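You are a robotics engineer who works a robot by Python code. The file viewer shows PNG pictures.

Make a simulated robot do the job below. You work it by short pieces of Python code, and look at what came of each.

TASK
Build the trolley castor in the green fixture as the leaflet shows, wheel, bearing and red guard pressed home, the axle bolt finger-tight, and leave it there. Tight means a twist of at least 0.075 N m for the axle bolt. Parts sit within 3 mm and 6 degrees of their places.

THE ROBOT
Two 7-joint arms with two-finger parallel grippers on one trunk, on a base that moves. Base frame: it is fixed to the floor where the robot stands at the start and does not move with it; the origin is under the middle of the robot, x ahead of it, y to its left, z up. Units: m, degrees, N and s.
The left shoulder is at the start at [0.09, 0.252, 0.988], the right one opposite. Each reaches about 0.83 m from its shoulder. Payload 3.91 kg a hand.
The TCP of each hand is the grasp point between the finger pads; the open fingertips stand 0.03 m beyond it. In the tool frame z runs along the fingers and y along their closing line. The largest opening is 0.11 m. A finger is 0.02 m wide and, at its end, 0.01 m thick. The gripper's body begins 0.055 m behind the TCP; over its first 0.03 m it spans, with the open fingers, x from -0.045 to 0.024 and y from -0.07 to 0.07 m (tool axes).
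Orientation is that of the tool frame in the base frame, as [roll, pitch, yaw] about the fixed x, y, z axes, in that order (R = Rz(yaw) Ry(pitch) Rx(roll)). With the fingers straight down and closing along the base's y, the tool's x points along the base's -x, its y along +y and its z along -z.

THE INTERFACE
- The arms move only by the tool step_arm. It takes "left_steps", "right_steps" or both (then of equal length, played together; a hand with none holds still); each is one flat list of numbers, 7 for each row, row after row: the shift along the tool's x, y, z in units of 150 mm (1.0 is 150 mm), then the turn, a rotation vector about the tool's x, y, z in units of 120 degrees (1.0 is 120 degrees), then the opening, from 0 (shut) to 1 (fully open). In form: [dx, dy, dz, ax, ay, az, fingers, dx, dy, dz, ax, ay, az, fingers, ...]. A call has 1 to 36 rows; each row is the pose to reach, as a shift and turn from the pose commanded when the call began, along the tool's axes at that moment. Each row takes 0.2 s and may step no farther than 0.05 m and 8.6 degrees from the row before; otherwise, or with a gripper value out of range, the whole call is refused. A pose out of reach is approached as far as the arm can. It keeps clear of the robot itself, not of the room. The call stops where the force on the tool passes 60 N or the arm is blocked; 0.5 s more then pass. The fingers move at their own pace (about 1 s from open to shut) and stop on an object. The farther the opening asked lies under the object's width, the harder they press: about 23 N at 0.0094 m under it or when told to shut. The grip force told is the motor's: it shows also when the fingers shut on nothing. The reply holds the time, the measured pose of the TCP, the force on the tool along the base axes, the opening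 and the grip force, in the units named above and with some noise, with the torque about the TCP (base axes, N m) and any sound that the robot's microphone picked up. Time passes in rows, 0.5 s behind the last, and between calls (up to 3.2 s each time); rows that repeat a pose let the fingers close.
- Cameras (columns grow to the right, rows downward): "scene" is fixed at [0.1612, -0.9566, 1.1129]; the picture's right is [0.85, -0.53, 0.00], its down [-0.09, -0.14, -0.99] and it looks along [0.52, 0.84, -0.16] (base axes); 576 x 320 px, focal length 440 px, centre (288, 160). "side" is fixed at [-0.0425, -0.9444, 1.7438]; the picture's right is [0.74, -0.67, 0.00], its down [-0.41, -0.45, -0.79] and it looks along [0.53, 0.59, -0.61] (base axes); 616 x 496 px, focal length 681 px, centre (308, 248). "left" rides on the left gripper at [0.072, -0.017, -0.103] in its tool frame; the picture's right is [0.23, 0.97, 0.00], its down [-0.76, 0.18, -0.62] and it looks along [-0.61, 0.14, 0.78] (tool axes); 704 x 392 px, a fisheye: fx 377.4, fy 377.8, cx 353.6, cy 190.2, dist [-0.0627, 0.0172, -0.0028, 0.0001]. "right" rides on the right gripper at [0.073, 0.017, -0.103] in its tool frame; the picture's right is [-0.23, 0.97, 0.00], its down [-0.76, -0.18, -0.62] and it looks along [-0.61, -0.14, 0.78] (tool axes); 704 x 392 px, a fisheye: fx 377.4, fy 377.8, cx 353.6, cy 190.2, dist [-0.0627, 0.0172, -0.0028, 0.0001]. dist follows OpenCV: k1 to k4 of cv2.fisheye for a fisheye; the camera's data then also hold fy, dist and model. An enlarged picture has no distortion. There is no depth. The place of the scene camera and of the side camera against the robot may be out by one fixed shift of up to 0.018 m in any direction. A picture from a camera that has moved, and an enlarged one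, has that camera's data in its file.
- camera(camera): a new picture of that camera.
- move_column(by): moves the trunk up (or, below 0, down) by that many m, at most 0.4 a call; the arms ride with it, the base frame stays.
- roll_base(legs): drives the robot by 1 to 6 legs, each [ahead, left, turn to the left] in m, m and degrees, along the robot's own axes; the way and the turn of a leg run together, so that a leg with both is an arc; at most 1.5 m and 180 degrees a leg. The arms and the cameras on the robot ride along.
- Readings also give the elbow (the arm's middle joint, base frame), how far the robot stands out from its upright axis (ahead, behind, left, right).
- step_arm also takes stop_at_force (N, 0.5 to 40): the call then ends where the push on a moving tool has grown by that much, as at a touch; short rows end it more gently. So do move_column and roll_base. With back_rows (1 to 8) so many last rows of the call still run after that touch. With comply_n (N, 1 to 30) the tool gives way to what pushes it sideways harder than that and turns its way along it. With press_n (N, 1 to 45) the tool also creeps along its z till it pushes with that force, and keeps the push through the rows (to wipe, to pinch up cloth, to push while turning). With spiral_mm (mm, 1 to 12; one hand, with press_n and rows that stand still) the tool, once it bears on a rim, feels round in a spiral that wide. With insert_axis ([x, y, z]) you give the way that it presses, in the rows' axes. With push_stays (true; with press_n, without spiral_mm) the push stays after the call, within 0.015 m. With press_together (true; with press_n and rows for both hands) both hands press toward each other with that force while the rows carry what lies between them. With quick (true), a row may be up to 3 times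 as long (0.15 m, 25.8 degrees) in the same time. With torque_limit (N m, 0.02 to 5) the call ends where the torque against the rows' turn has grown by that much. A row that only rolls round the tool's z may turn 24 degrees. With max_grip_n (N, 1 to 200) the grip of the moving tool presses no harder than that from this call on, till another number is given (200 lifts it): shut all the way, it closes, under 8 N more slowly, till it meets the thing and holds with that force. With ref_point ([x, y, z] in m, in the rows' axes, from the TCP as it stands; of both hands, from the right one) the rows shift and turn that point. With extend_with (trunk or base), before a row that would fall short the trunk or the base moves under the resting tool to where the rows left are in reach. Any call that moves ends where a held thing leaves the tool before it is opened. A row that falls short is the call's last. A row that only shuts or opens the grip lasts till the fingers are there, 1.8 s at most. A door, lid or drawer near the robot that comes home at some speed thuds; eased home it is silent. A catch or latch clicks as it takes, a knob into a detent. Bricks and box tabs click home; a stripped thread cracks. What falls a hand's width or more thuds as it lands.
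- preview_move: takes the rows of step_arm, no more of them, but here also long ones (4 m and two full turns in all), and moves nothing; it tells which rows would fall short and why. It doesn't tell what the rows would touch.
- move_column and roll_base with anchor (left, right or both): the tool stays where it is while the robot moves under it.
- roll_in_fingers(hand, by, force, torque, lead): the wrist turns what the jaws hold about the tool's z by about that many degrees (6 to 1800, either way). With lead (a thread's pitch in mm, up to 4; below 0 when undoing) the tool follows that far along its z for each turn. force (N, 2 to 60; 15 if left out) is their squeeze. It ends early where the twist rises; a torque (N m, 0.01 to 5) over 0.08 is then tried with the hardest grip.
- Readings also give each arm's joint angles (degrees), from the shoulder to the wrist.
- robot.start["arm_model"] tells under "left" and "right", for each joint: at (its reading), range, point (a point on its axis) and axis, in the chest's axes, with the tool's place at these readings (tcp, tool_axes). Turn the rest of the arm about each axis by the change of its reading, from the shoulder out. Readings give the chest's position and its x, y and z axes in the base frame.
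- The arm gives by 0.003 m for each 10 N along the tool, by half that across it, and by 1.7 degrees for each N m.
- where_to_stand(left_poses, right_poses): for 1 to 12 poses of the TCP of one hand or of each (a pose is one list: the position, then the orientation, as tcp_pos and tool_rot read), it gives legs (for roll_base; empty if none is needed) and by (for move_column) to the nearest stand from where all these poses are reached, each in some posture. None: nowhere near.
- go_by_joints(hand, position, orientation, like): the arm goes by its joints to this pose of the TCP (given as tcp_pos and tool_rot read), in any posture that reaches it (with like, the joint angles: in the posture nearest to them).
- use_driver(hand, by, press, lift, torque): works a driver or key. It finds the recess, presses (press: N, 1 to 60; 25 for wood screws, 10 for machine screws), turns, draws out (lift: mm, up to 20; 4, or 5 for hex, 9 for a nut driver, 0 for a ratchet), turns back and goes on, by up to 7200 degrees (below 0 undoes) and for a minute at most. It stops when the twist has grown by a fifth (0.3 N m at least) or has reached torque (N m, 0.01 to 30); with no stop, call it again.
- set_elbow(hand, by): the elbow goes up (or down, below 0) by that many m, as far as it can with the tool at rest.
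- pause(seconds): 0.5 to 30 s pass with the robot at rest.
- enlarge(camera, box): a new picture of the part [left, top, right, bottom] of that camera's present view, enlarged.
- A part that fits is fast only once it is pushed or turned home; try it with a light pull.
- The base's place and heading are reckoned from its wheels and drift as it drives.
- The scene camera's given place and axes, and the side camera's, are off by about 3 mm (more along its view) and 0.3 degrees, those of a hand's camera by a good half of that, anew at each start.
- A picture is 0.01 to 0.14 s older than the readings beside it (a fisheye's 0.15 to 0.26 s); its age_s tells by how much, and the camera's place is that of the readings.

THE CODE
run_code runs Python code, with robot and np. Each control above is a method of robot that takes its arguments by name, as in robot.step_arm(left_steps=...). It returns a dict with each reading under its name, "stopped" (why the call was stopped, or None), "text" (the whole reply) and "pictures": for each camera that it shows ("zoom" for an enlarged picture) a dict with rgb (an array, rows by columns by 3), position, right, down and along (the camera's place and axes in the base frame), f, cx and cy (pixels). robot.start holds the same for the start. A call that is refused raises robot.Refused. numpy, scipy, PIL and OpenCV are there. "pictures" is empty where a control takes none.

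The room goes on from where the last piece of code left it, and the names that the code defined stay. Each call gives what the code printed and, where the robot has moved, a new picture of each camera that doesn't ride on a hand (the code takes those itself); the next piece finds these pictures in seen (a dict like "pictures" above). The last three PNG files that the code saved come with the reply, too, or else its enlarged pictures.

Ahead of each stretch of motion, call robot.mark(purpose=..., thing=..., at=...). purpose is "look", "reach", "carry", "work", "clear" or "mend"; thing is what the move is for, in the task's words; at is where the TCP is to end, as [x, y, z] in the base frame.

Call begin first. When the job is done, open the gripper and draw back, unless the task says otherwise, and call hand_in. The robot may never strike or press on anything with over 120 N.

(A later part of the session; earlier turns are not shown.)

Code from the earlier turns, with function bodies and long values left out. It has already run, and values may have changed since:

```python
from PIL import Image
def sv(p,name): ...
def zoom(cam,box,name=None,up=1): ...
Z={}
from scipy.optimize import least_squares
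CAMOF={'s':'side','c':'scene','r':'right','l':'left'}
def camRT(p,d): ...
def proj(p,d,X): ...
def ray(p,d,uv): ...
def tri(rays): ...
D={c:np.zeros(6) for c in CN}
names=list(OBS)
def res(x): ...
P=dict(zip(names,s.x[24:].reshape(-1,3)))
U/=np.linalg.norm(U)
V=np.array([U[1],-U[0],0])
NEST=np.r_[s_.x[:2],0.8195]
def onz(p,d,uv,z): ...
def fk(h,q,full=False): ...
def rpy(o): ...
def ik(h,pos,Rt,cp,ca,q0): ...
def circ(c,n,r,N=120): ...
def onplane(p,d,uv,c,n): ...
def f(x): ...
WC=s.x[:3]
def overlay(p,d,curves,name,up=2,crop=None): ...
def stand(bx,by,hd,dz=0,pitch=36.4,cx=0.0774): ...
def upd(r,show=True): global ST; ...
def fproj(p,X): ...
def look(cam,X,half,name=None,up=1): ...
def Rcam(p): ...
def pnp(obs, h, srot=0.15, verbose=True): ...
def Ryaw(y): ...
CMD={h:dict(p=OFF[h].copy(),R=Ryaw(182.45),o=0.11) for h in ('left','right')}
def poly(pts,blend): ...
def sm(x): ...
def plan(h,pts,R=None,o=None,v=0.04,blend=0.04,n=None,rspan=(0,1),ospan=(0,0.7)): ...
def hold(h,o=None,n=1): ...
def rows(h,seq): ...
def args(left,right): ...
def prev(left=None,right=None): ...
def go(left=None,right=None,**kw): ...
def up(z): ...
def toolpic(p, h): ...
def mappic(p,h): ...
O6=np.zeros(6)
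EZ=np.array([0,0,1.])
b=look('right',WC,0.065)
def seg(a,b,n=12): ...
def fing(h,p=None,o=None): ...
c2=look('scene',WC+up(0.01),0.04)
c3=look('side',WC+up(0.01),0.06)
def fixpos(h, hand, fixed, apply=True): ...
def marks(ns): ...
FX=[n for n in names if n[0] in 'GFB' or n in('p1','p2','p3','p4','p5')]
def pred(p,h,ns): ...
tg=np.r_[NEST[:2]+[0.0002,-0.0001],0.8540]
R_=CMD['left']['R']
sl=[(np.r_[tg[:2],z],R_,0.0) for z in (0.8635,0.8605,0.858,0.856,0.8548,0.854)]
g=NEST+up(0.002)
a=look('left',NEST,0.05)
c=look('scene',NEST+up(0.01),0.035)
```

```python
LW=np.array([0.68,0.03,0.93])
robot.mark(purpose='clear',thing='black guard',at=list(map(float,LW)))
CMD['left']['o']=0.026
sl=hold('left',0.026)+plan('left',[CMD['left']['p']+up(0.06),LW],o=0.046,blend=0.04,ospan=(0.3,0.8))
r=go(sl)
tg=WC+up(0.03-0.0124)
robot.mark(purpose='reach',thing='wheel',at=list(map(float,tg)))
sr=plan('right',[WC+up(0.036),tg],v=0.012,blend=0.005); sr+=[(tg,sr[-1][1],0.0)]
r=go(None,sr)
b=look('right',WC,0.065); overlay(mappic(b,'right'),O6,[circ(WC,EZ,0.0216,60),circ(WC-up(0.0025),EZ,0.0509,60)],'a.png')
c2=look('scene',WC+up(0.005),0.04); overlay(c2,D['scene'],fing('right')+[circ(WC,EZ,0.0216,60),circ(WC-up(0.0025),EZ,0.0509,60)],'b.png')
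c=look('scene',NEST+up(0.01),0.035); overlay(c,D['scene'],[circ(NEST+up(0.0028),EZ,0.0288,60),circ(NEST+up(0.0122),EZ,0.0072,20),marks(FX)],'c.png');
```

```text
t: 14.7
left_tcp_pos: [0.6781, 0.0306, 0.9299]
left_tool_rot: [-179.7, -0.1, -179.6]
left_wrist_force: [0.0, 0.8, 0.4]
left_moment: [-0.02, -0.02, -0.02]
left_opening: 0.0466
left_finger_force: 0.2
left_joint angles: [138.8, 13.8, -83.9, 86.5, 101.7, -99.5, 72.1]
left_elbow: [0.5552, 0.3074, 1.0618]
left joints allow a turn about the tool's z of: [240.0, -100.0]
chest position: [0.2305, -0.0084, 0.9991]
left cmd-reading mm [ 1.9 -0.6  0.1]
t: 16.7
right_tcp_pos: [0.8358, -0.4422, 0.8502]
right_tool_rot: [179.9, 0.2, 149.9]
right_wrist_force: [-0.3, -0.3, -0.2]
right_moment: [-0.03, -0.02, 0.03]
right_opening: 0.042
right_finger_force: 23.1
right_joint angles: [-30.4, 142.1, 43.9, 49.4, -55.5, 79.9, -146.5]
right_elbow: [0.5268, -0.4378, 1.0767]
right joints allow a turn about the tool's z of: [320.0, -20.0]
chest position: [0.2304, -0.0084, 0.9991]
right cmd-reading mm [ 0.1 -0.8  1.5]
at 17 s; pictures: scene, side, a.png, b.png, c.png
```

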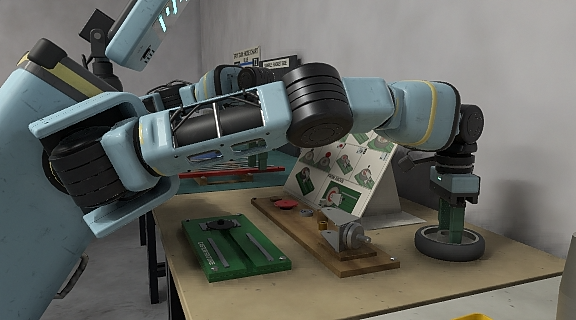

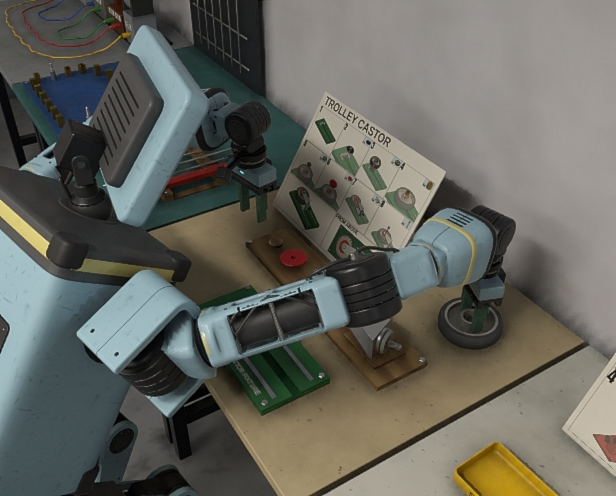

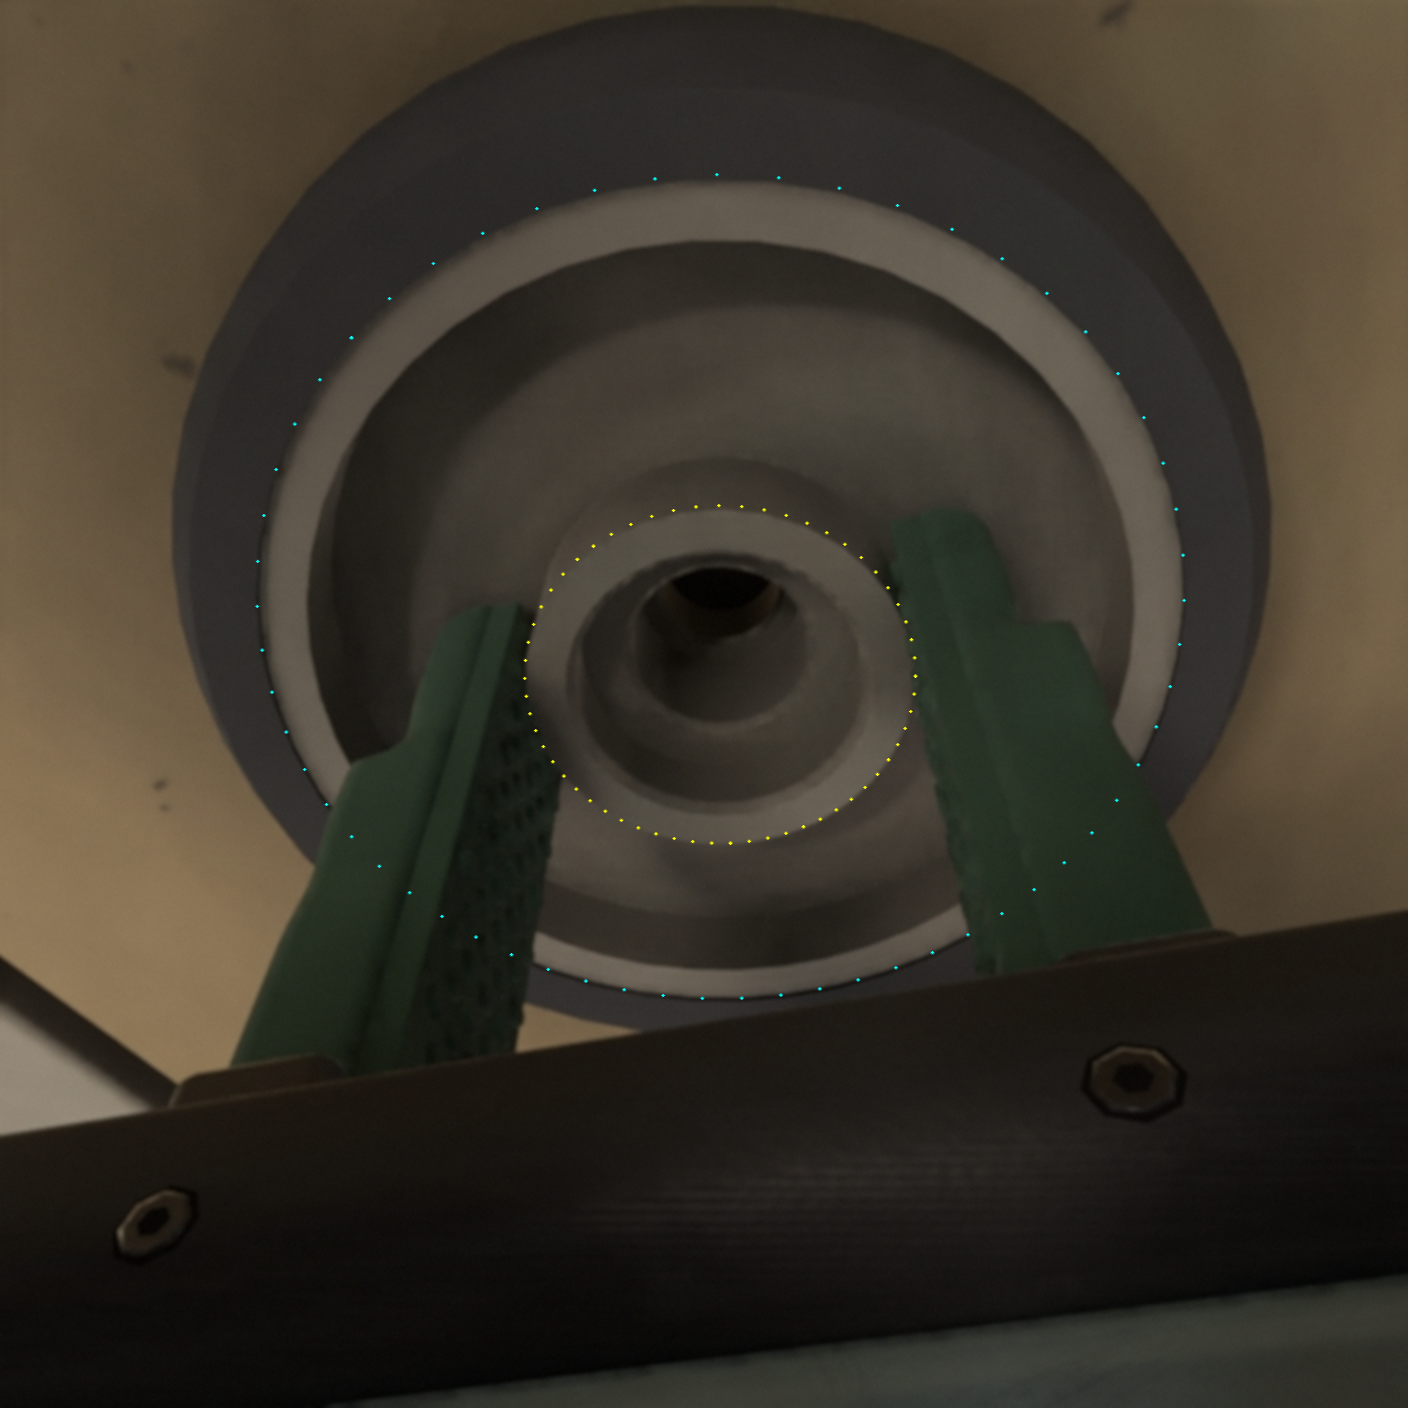

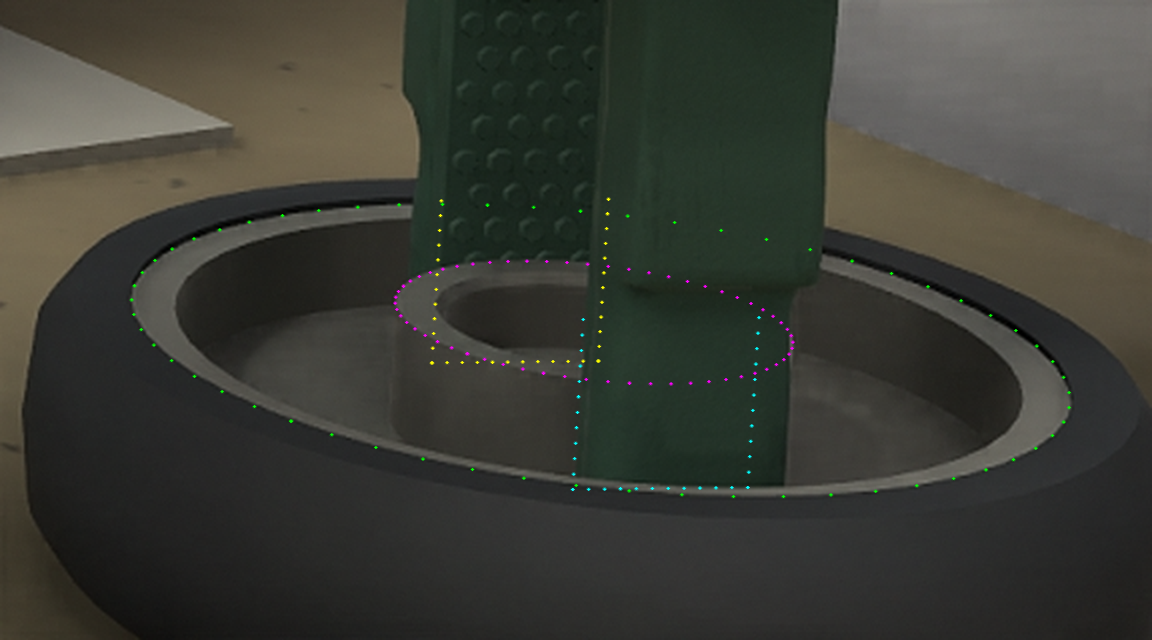

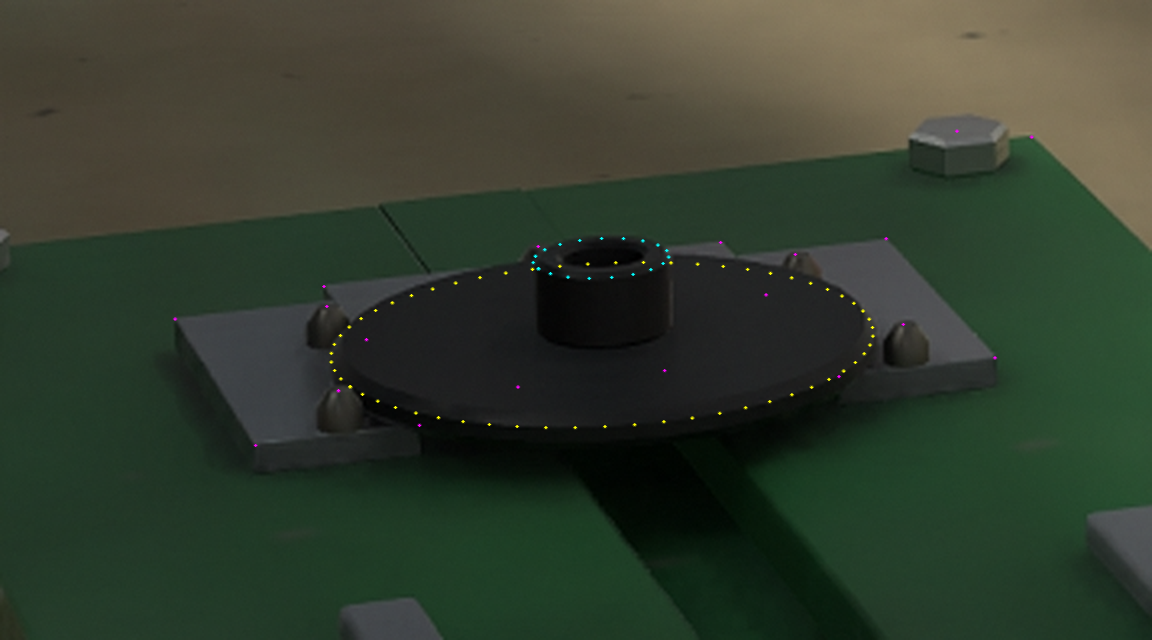

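```python
tg=np.r_[NEST[:2],0.892]
sr=plan('right',[np.r_[WC[:2],0.95],[0.65,-0.33,0.955],np.r_[NEST[:2],0.935],tg],R=Ryaw(180),blend=[0.05,0.1,0.035],v=0.036)
t=robot.preview_move(**args(None,sr))['text']; print(len(sr),t)
if t.startswith('every row'):
    robot.mark(purpose='carry',thing='wheel',at=list(map(float,tg)))
    r=go(None,sr)
    w=tg-up(0.0176)
    b=look('right',NEST+up(0.01),0.11); overlay(mappic(b,'right'),O6,[marks(FX),circ(w,EZ,0.0216,60),circ(w-up(0.0025),EZ,0.0509,60)],'a.png'); pred(b,'right',FX)
    c=look('scene',NEST+up(0.03),0.045); overlay(c,D['scene'],fing('right')+[circ(w,EZ,0.0216,60),circ(w-up(0.0025),EZ,0.0509,60),marks(FX)],'b.png')
```

```text
24 every row is in reach
t: 21.9
right_tcp_pos: [0.5076, -0.1301, 0.8907]
right_tool_rot: [-179.8, 0.1, 180.0]
right_wrist_force: [0.2, -0.5, -1.5]
right_moment: [0.02, 0.0, -0.02]
right_opening: 0.042
right_finger_force: 23.0
right_joint angles: [-12.7, 143.3, 68.7, 136.3, -63.2, 71.7, -88.5]
right_elbow: [0.4884, -0.4251, 1.1642]
right joints allow a turn about the tool's z of: [260.0, -90.0]
chest position: [0.2306, -0.0084, 0.999]
right cmd-reading mm [ 0.1 -2.   1.3]
{'B_NL': (1122, 209), 'B_FL': (1008, 769), 'F_NL': (1190, 116), 'F_FL': (1034, 793), 'G1': (643, 355), 'G2': (652, 452), 'G3': (894, 341), 'G4': (671, 657), 'G5': (677, 720), 'G6': (868, 713), 'G7': (918, 439), 'G8': (899, 646), 'G9': (810, 448), 'G10': (807, 650), 'F_gN': (753, 515), 'F_gF': (754, 587), 'p1': (658, 414), 'p2': (812, 432), 'p3': (873, 560), 'p4': (807, 672), 'p5': (682, 695)}
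at 22 s; pictures: scene, side, a.png, b.png
```

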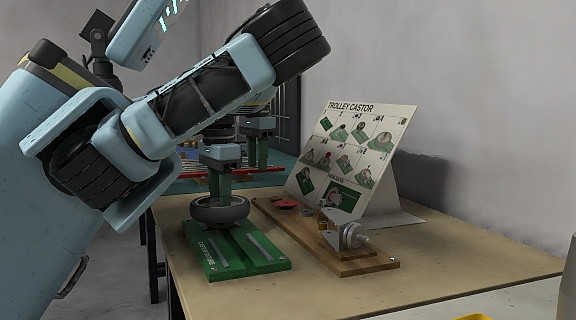

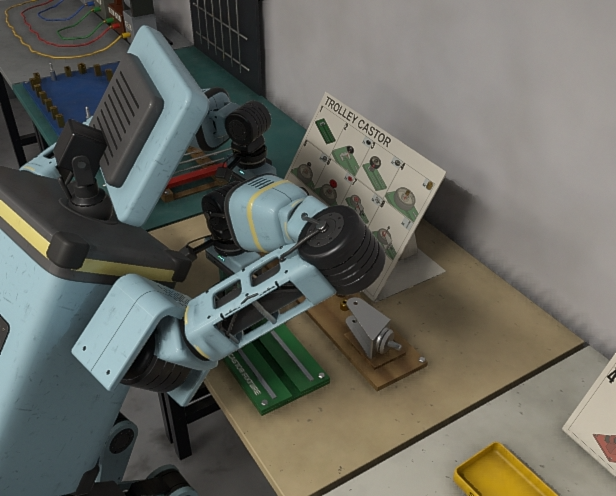

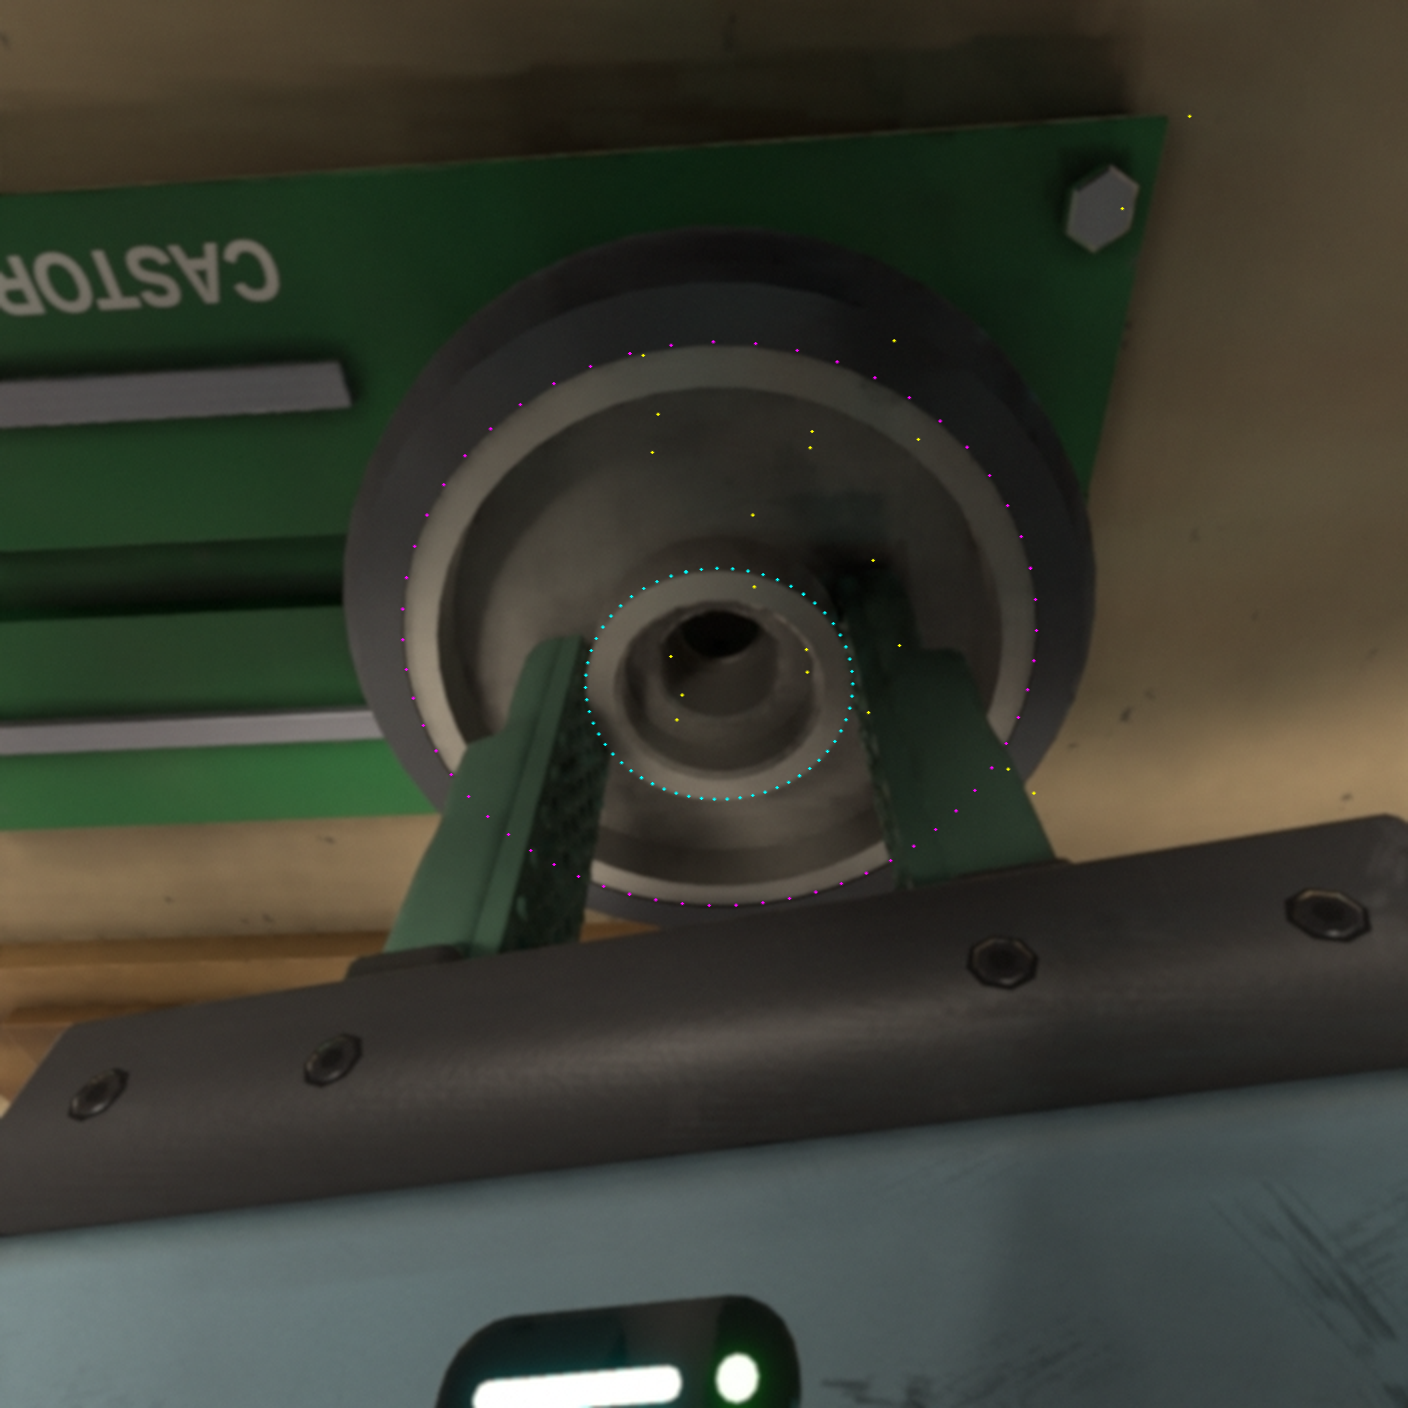

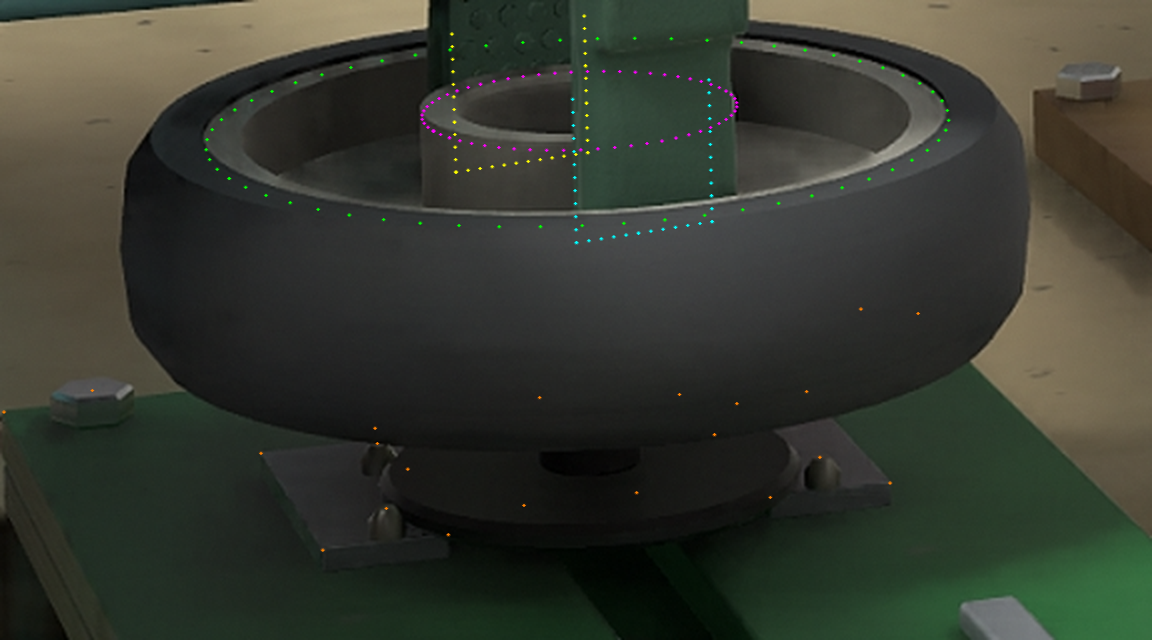

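```python
def addpt(n,**o): P[n]=tri([ray(Z[k],D[CAMOF[k[0]]],np.array(uv)/2) for k,uv in o.items()]); print(n,P[n],((P[n]-NEST)@U*1000).round(1),((P[n]-NEST)@V*1000).round(1))
addpt('R1',r2=(1278,490),s5=(118,229),c3=(334,267),r1=(146,632)); addpt('R2',r2=(1276,549),s5=(156,213),c3=(367,262),r1=(143,678))
addpt('R3',r2=(1246,1001),s5=(489,71),c3=(641,229),r1=(121,1032)); addpt('R4',r2=(1244,1048),s5=(527,55),c3=(672,224),r1=(119,1069))
addpt('R5',r2=(194,543),s5=(513,766),c3=(476,493)); addpt('R6',r2=(202,601),s5=(554,748),c3=(511,488))
addpt('R7',r2=(268,1042),s5=(905,579),c3=(833,437)); addpt('R8',r2=(275,1090),s5=(943,564),c3=(866,434))
FX+=['R%d'%i for i in range(1,9)]
def sh(p,h,n,uv): X=P[n] if isinstance(n,str) else n; return (p,X,np.array(uv)-proj(mappic(p,h),O6,X)[0]*2)
hs=[sh(b,'right','B_NL',(1103,210)),sh(b,'right','F_NL',(1168,116)),sh(b,'right','R1',(339,363)),sh(b,'right','R2',(352,406))]
print([x[2] for x in hs])
fixpos('right',hs,[],apply=False)
fixpos('right',hs,[(c,(-2,-10)),(c,(-2,-10))],apply=False)
```

```text
R1 [ 0.4546 -0.1901  0.8199] -66.6 -41.8
R2 [ 0.4624 -0.1915  0.82  ] -66.5 -34.0
R3 [ 0.5296 -0.2036  0.8197] -66.5 34.3
R4 [ 0.5373 -0.2049  0.8198] -66.4 42.2
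R5 [ 0.4289 -0.3316  0.8198] -210.5 -41.8
R6 [ 0.4364 -0.3331  0.8198] -210.6 -34.2
R7 [ 0.5037 -0.3453  0.8201] -210.5 34.2
R8 [ 0.5112 -0.3467  0.8198] -210.6 41.8
[array([-19.4369,   1.4261]), array([-21.6788,  -0.2861]), array([-7.6864,  3.3202]), array([-8.0125,  0.5918])]
right actual-believed mm [0.2 2.4 2. ] res [ 0.2  0.5  1.   3.4 -0.9 -3.3 -0.4 -1.1]
right actual-believed mm [0.4 2.4 1. ] res [ 2.6 -0.5  4.   1.8 -3.  -3.4 -2.4 -0.9 -2.6 -1.4 -2.6 -1.4]
at 22 s; pictures: none, as the robot has not moved
```

```python
CMD['right']['p']=CMD['right']['p']+np.array([0.0003,0.0024,0.0011])
R_=CMD['right']['R']; xy=NEST[:2]
robot.mark(purpose='carry',thing='wheel',at=[float(xy[0]),float(xy[1]),0.879])
sr=[(np.r_[xy+[0,0.001],0.8905],R_,0.0)]+[(np.r_[xy,z],R_,0.0) for z in (0.8875,0.885,0.8835,0.882,0.8805,0.879)]
r=go(None,sr,stop_at_force=8)
def wheelview(zt,name='b.png'):
    w=np.r_[NEST[:2],zt]
    c=look('scene',NEST+up(0.025),0.042); overlay(c,D['scene'],[circ(w,EZ,0.0216,60),circ(w-up(0.0025),EZ,0.0509,60),marks(FX)],name); return c
c=wheelview(0.879-0.0176)
```

```text
t: 23.6
right_tcp_pos: [0.508, -0.1334, 0.8767]
right_tool_rot: [-179.8, 0.1, 180.0]
right_wrist_force: [-0.4, 0.6, -2.4]
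right_moment: [0.0, 0.0, 0.0]
right_opening: 0.042
right_finger_force: 23.3
right_joint angles: [-13.8, 143.3, 66.9, 137.3, -65.8, 70.2, -87.6]
right_elbow: [0.4886, -0.4256, 1.1607]
right joints allow a turn about the tool's z of: [260.0, -90.0]
chest position: [0.2306, -0.0084, 0.999]
right cmd-reading mm [-0.3  1.3  2.3]
at 24 s; pictures: scene, side, b.png
```

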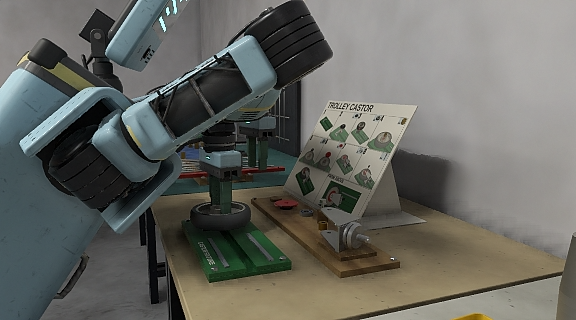

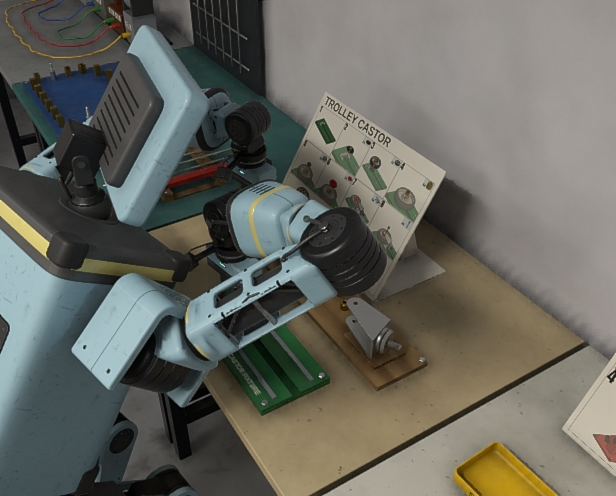

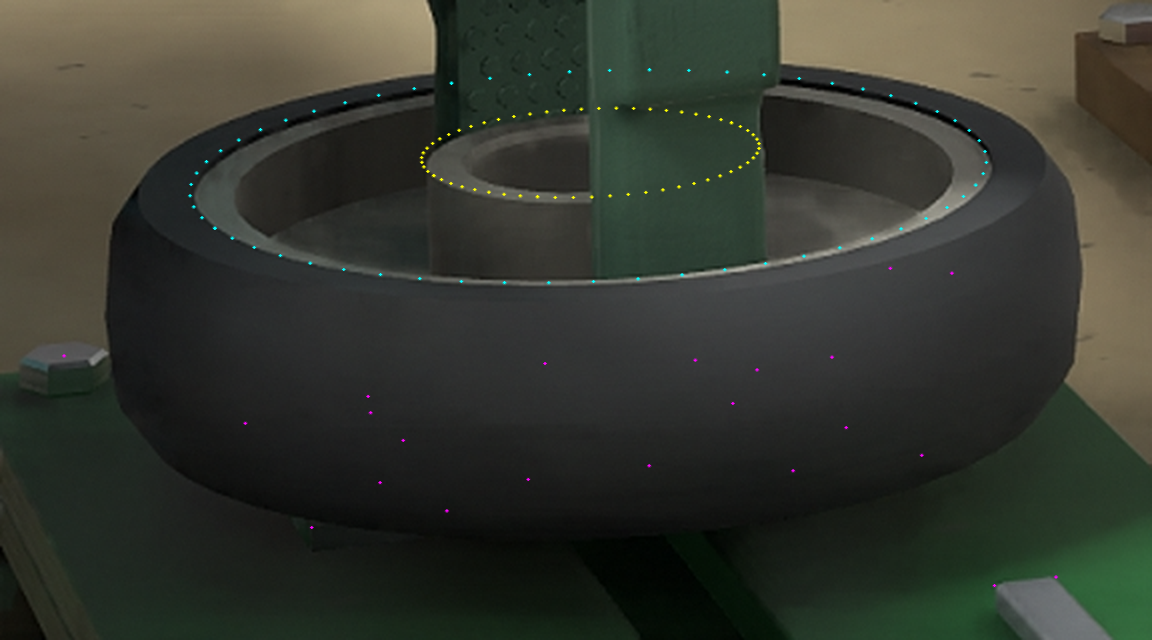

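```python
robot.mark(purpose='work',thing='wheel',at=[float(xy[0]),float(xy[1]),0.874])
r=go(None,hold('right',0.0,10),press_n=40)
c=wheelview(0.8576)
b=look('right',NEST+up(0.02),0.075,'a.png',1)
```

```text
t: 25.8
right_tcp_pos: [0.5067, -0.1335, 0.8738]
right_tool_rot: [-179.9, 0.3, 180.0]
right_wrist_force: [-1.8, -6.3, 36.4]
right_mean force: [-1.4, -5.47, 30.05]
right_moment: [-0.08, 0.17, 0.03]
right_opening: 0.0423
right_finger_force: 22.7
right_joint angles: [-14.1, 143.5, 66.4, 137.4, -66.7, 69.6, -87.4]
right_elbow: [0.4902, -0.4252, 1.1604]
right joints allow a turn about the tool's z of: [260.0, -90.0]
chest position: [0.2301, -0.0086, 0.9999]
heard: snap
right cmd-reading mm [1.  1.4 5.2]
at 26 s; pictures: scene, side, b.png, a.png
```

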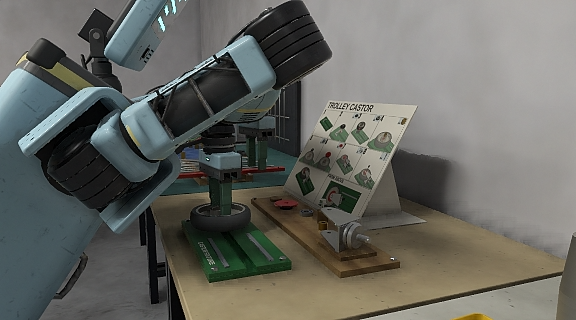

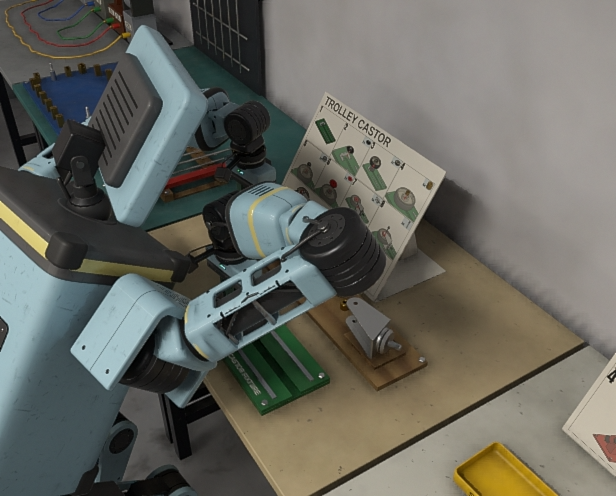

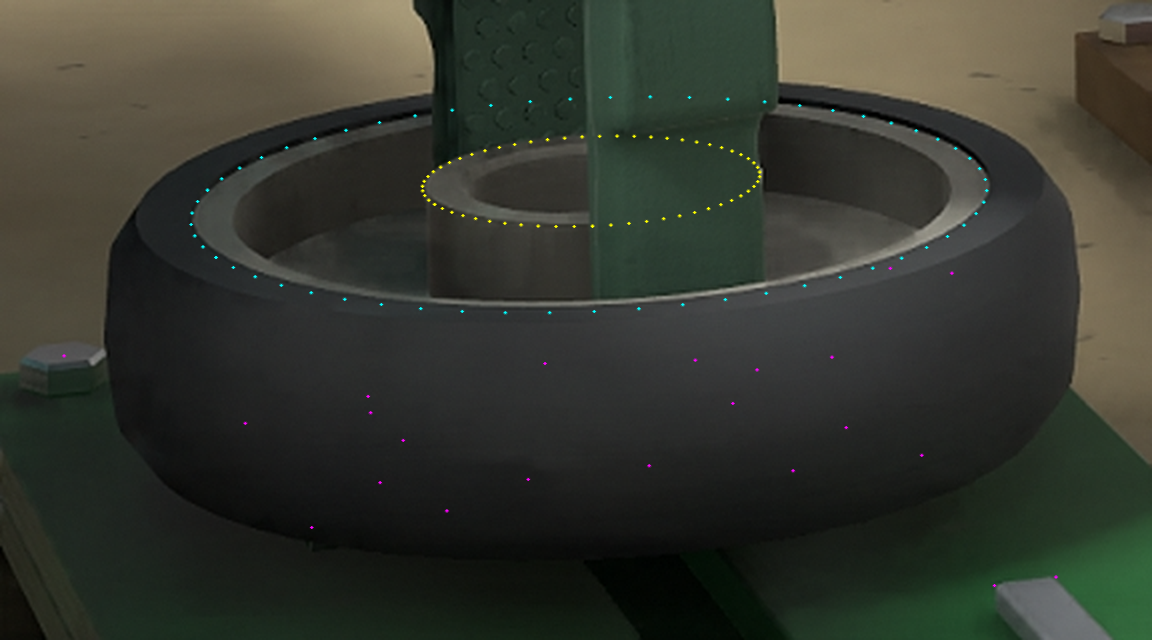

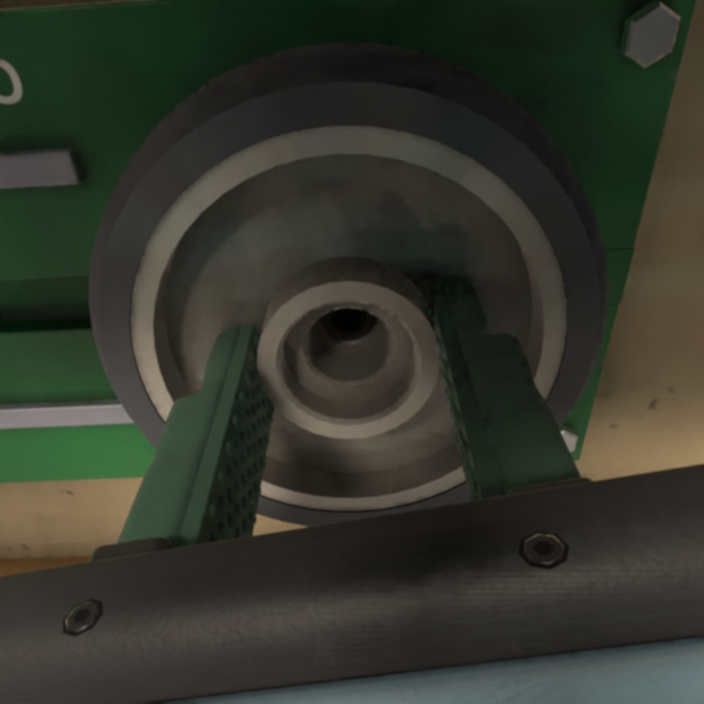

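```python
CMD['right']['p']=np.r_[xy,0.8752]
def bright(p,g=0.5): 
    x=p['rgb'].astype(float)/255; x=x/np.percentile(x,99); return (np.clip(x,0,1)**g*255).astype(np.uint8)
pp=robot.camera(camera='right')['pictures']['right']; u,v=fproj(pp,np.r_[xy,0.845])[0]; BOX=[int(u-40),int(v-40),int(u+40),int(v+40)]
z0=zoom('right',BOX)
robot.mark(purpose='work',thing='wheel',at=[float(xy[0]),float(xy[1]),0.8787])
r=go(None,[(np.r_[xy,z],R_,0.0) for z in (0.877,0.8787)])
z1=zoom('right',BOX)
Image.fromarray(np.hstack([bright(z0),bright(z1)])).save('a.png')
c=wheelview(0.8576)
```

```text
t: 26.5
right_tcp_pos: [0.5068, -0.1335, 0.8738]
right_tool_rot: [-179.9, 0.3, 180.0]
right_wrist_force: [-0.8, -4.5, 27.7]
right_moment: [0.01, 0.1, 0.02]
right_opening: 0.0423
right_finger_force: 22.8
right_joint angles: [-17.3, 142.4, 69.9, 137.5, -67.8, 72.4, -86.2]
right_elbow: [0.4988, -0.4293, 1.1454]
right joints allow a turn about the tool's z of: [260.0, -90.0]
chest position: [0.2312, -0.0082, 0.9999]
right cmd-reading mm [0.9 1.4 4.9]
at 27 s; pictures: scene, side, a.png, b.png
```

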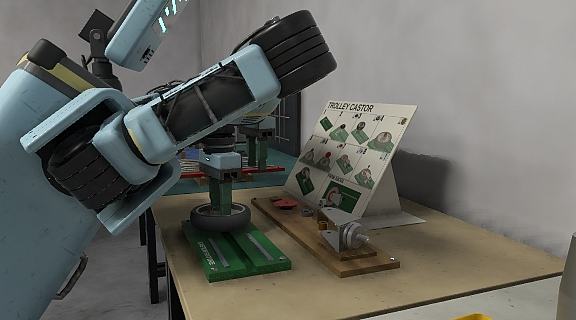

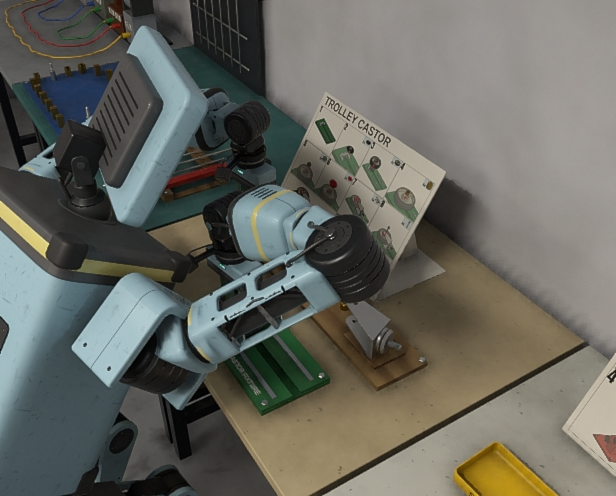

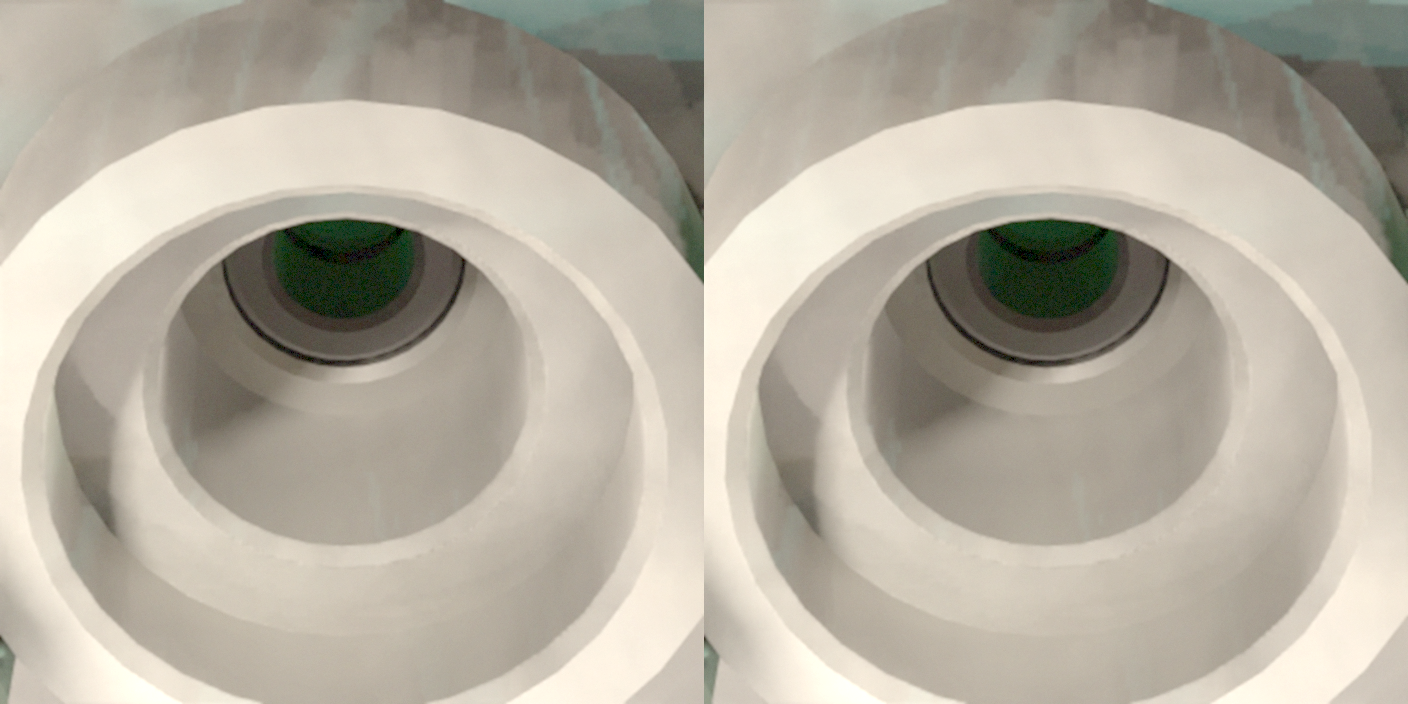

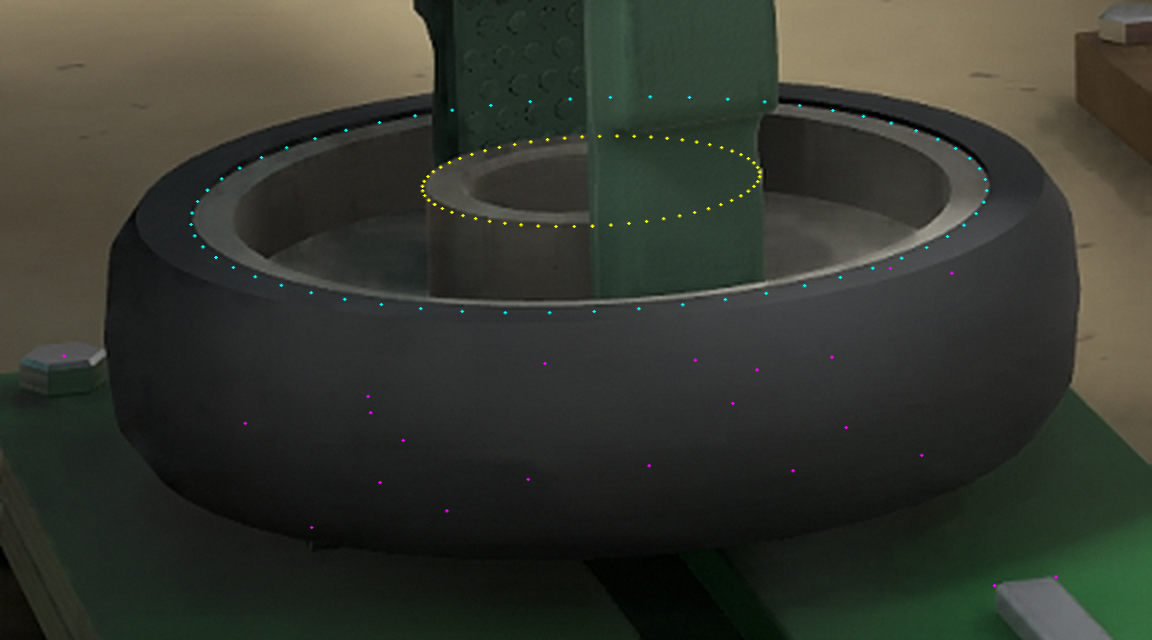

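```python
CMD['right']['p']=np.r_[xy,0.8658]
robot.mark(purpose='work',thing='wheel',at=[float(xy[0]),float(xy[1]),0.8775])
r=go(None,[(np.r_[xy,z],R_,0.0) for z in (0.871,0.875,0.8775)])
z1=zoom('right',BOX)
Image.fromarray(np.hstack([bright(z0),bright(z1)])).save('a.png')
c=wheelview(0.8576)
```

```text
t: 27.5
right_tcp_pos: [0.5069, -0.1333, 0.874]
right_tool_rot: [-179.8, 0.2, 179.8]
right_wrist_force: [0.4, 0.3, -0.7]
right_moment: [0.05, -0.05, -0.01]
right_opening: 0.0421
right_finger_force: 23.0
right_joint angles: [-17.0, 142.5, 69.8, 137.4, -67.4, 72.4, -86.2]
right_elbow: [0.4991, -0.4288, 1.1471]
right joints allow a turn about the tool's z of: [260.0, -90.0]
chest position: [0.2338, -0.0081, 1.0]
right cmd-reading mm [0.8 1.2 3.5]
at 27 s; pictures: scene, side, a.png, b.png
```

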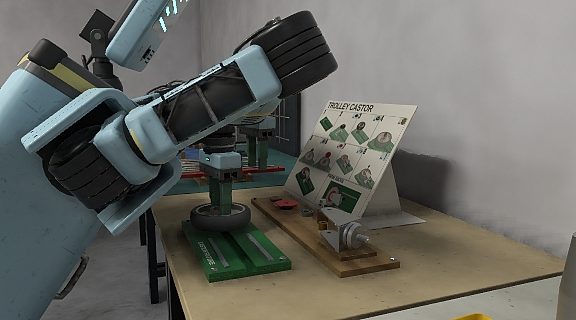

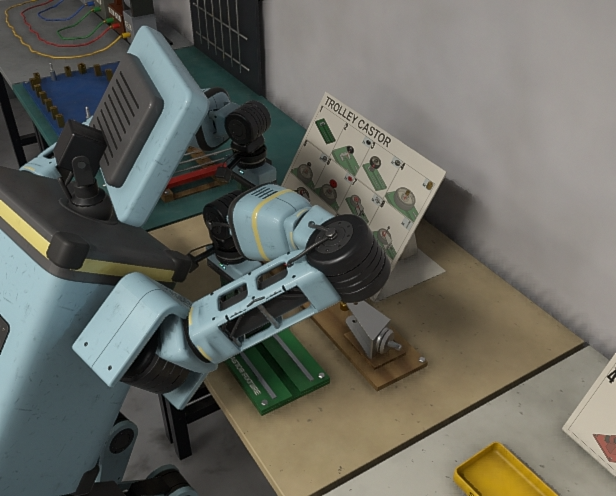

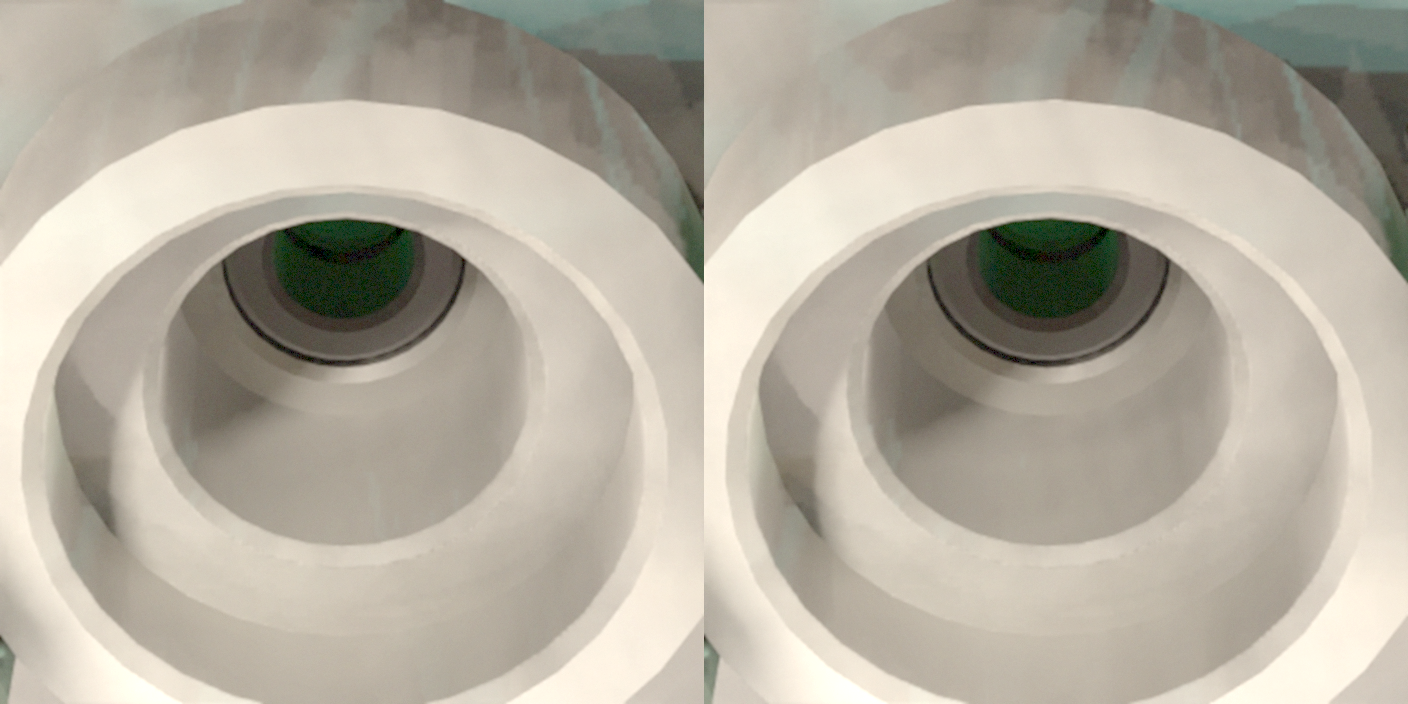

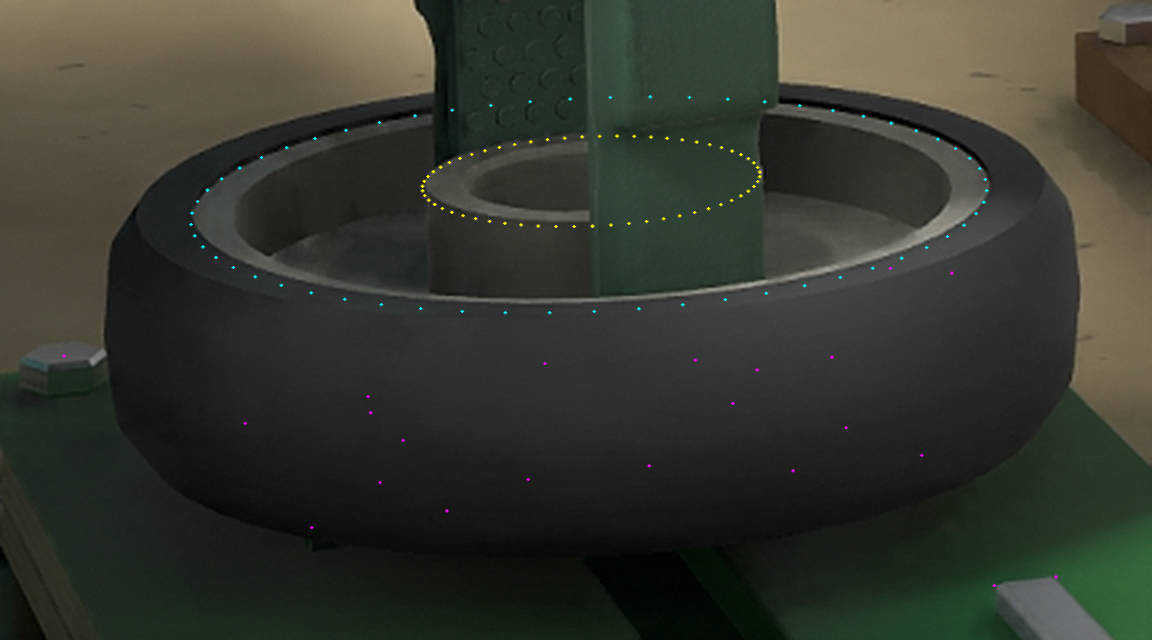

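```python
CMD['right']['p']=np.r_[xy,0.8752]
robot.mark(purpose='work',thing='wheel',at=[float(xy[0]),float(xy[1]),0.8777])
r=go(None,[(np.r_[xy,z],R_,0.0) for z in (0.8777,)])
z1=zoom('right',BOX)
Image.fromarray(np.hstack([bright(z0),bright(z1)])[150:450]).save('a.png')
c=wheelview(0.8576)
```

```text
t: 28.1
right_tcp_pos: [0.508, -0.1336, 0.8754]
right_tool_rot: [-179.7, 0.1, 179.8]
right_wrist_force: [-0.8, 1.0, -2.9]
right_moment: [0.03, -0.02, 0.01]
right_opening: 0.0421
right_finger_force: 23.1
right_joint angles: [-16.8, 142.5, 70.0, 137.3, -67.0, 72.7, -86.5]
right_elbow: [0.4966, -0.4274, 1.148]
right joints allow a turn about the tool's z of: [260.0, -90.0]
chest position: [0.2338, -0.0082, 1.0]
right cmd-reading mm [-0.3  1.5  2.3]
at 28 s; pictures: scene, side, a.png, b.png
```

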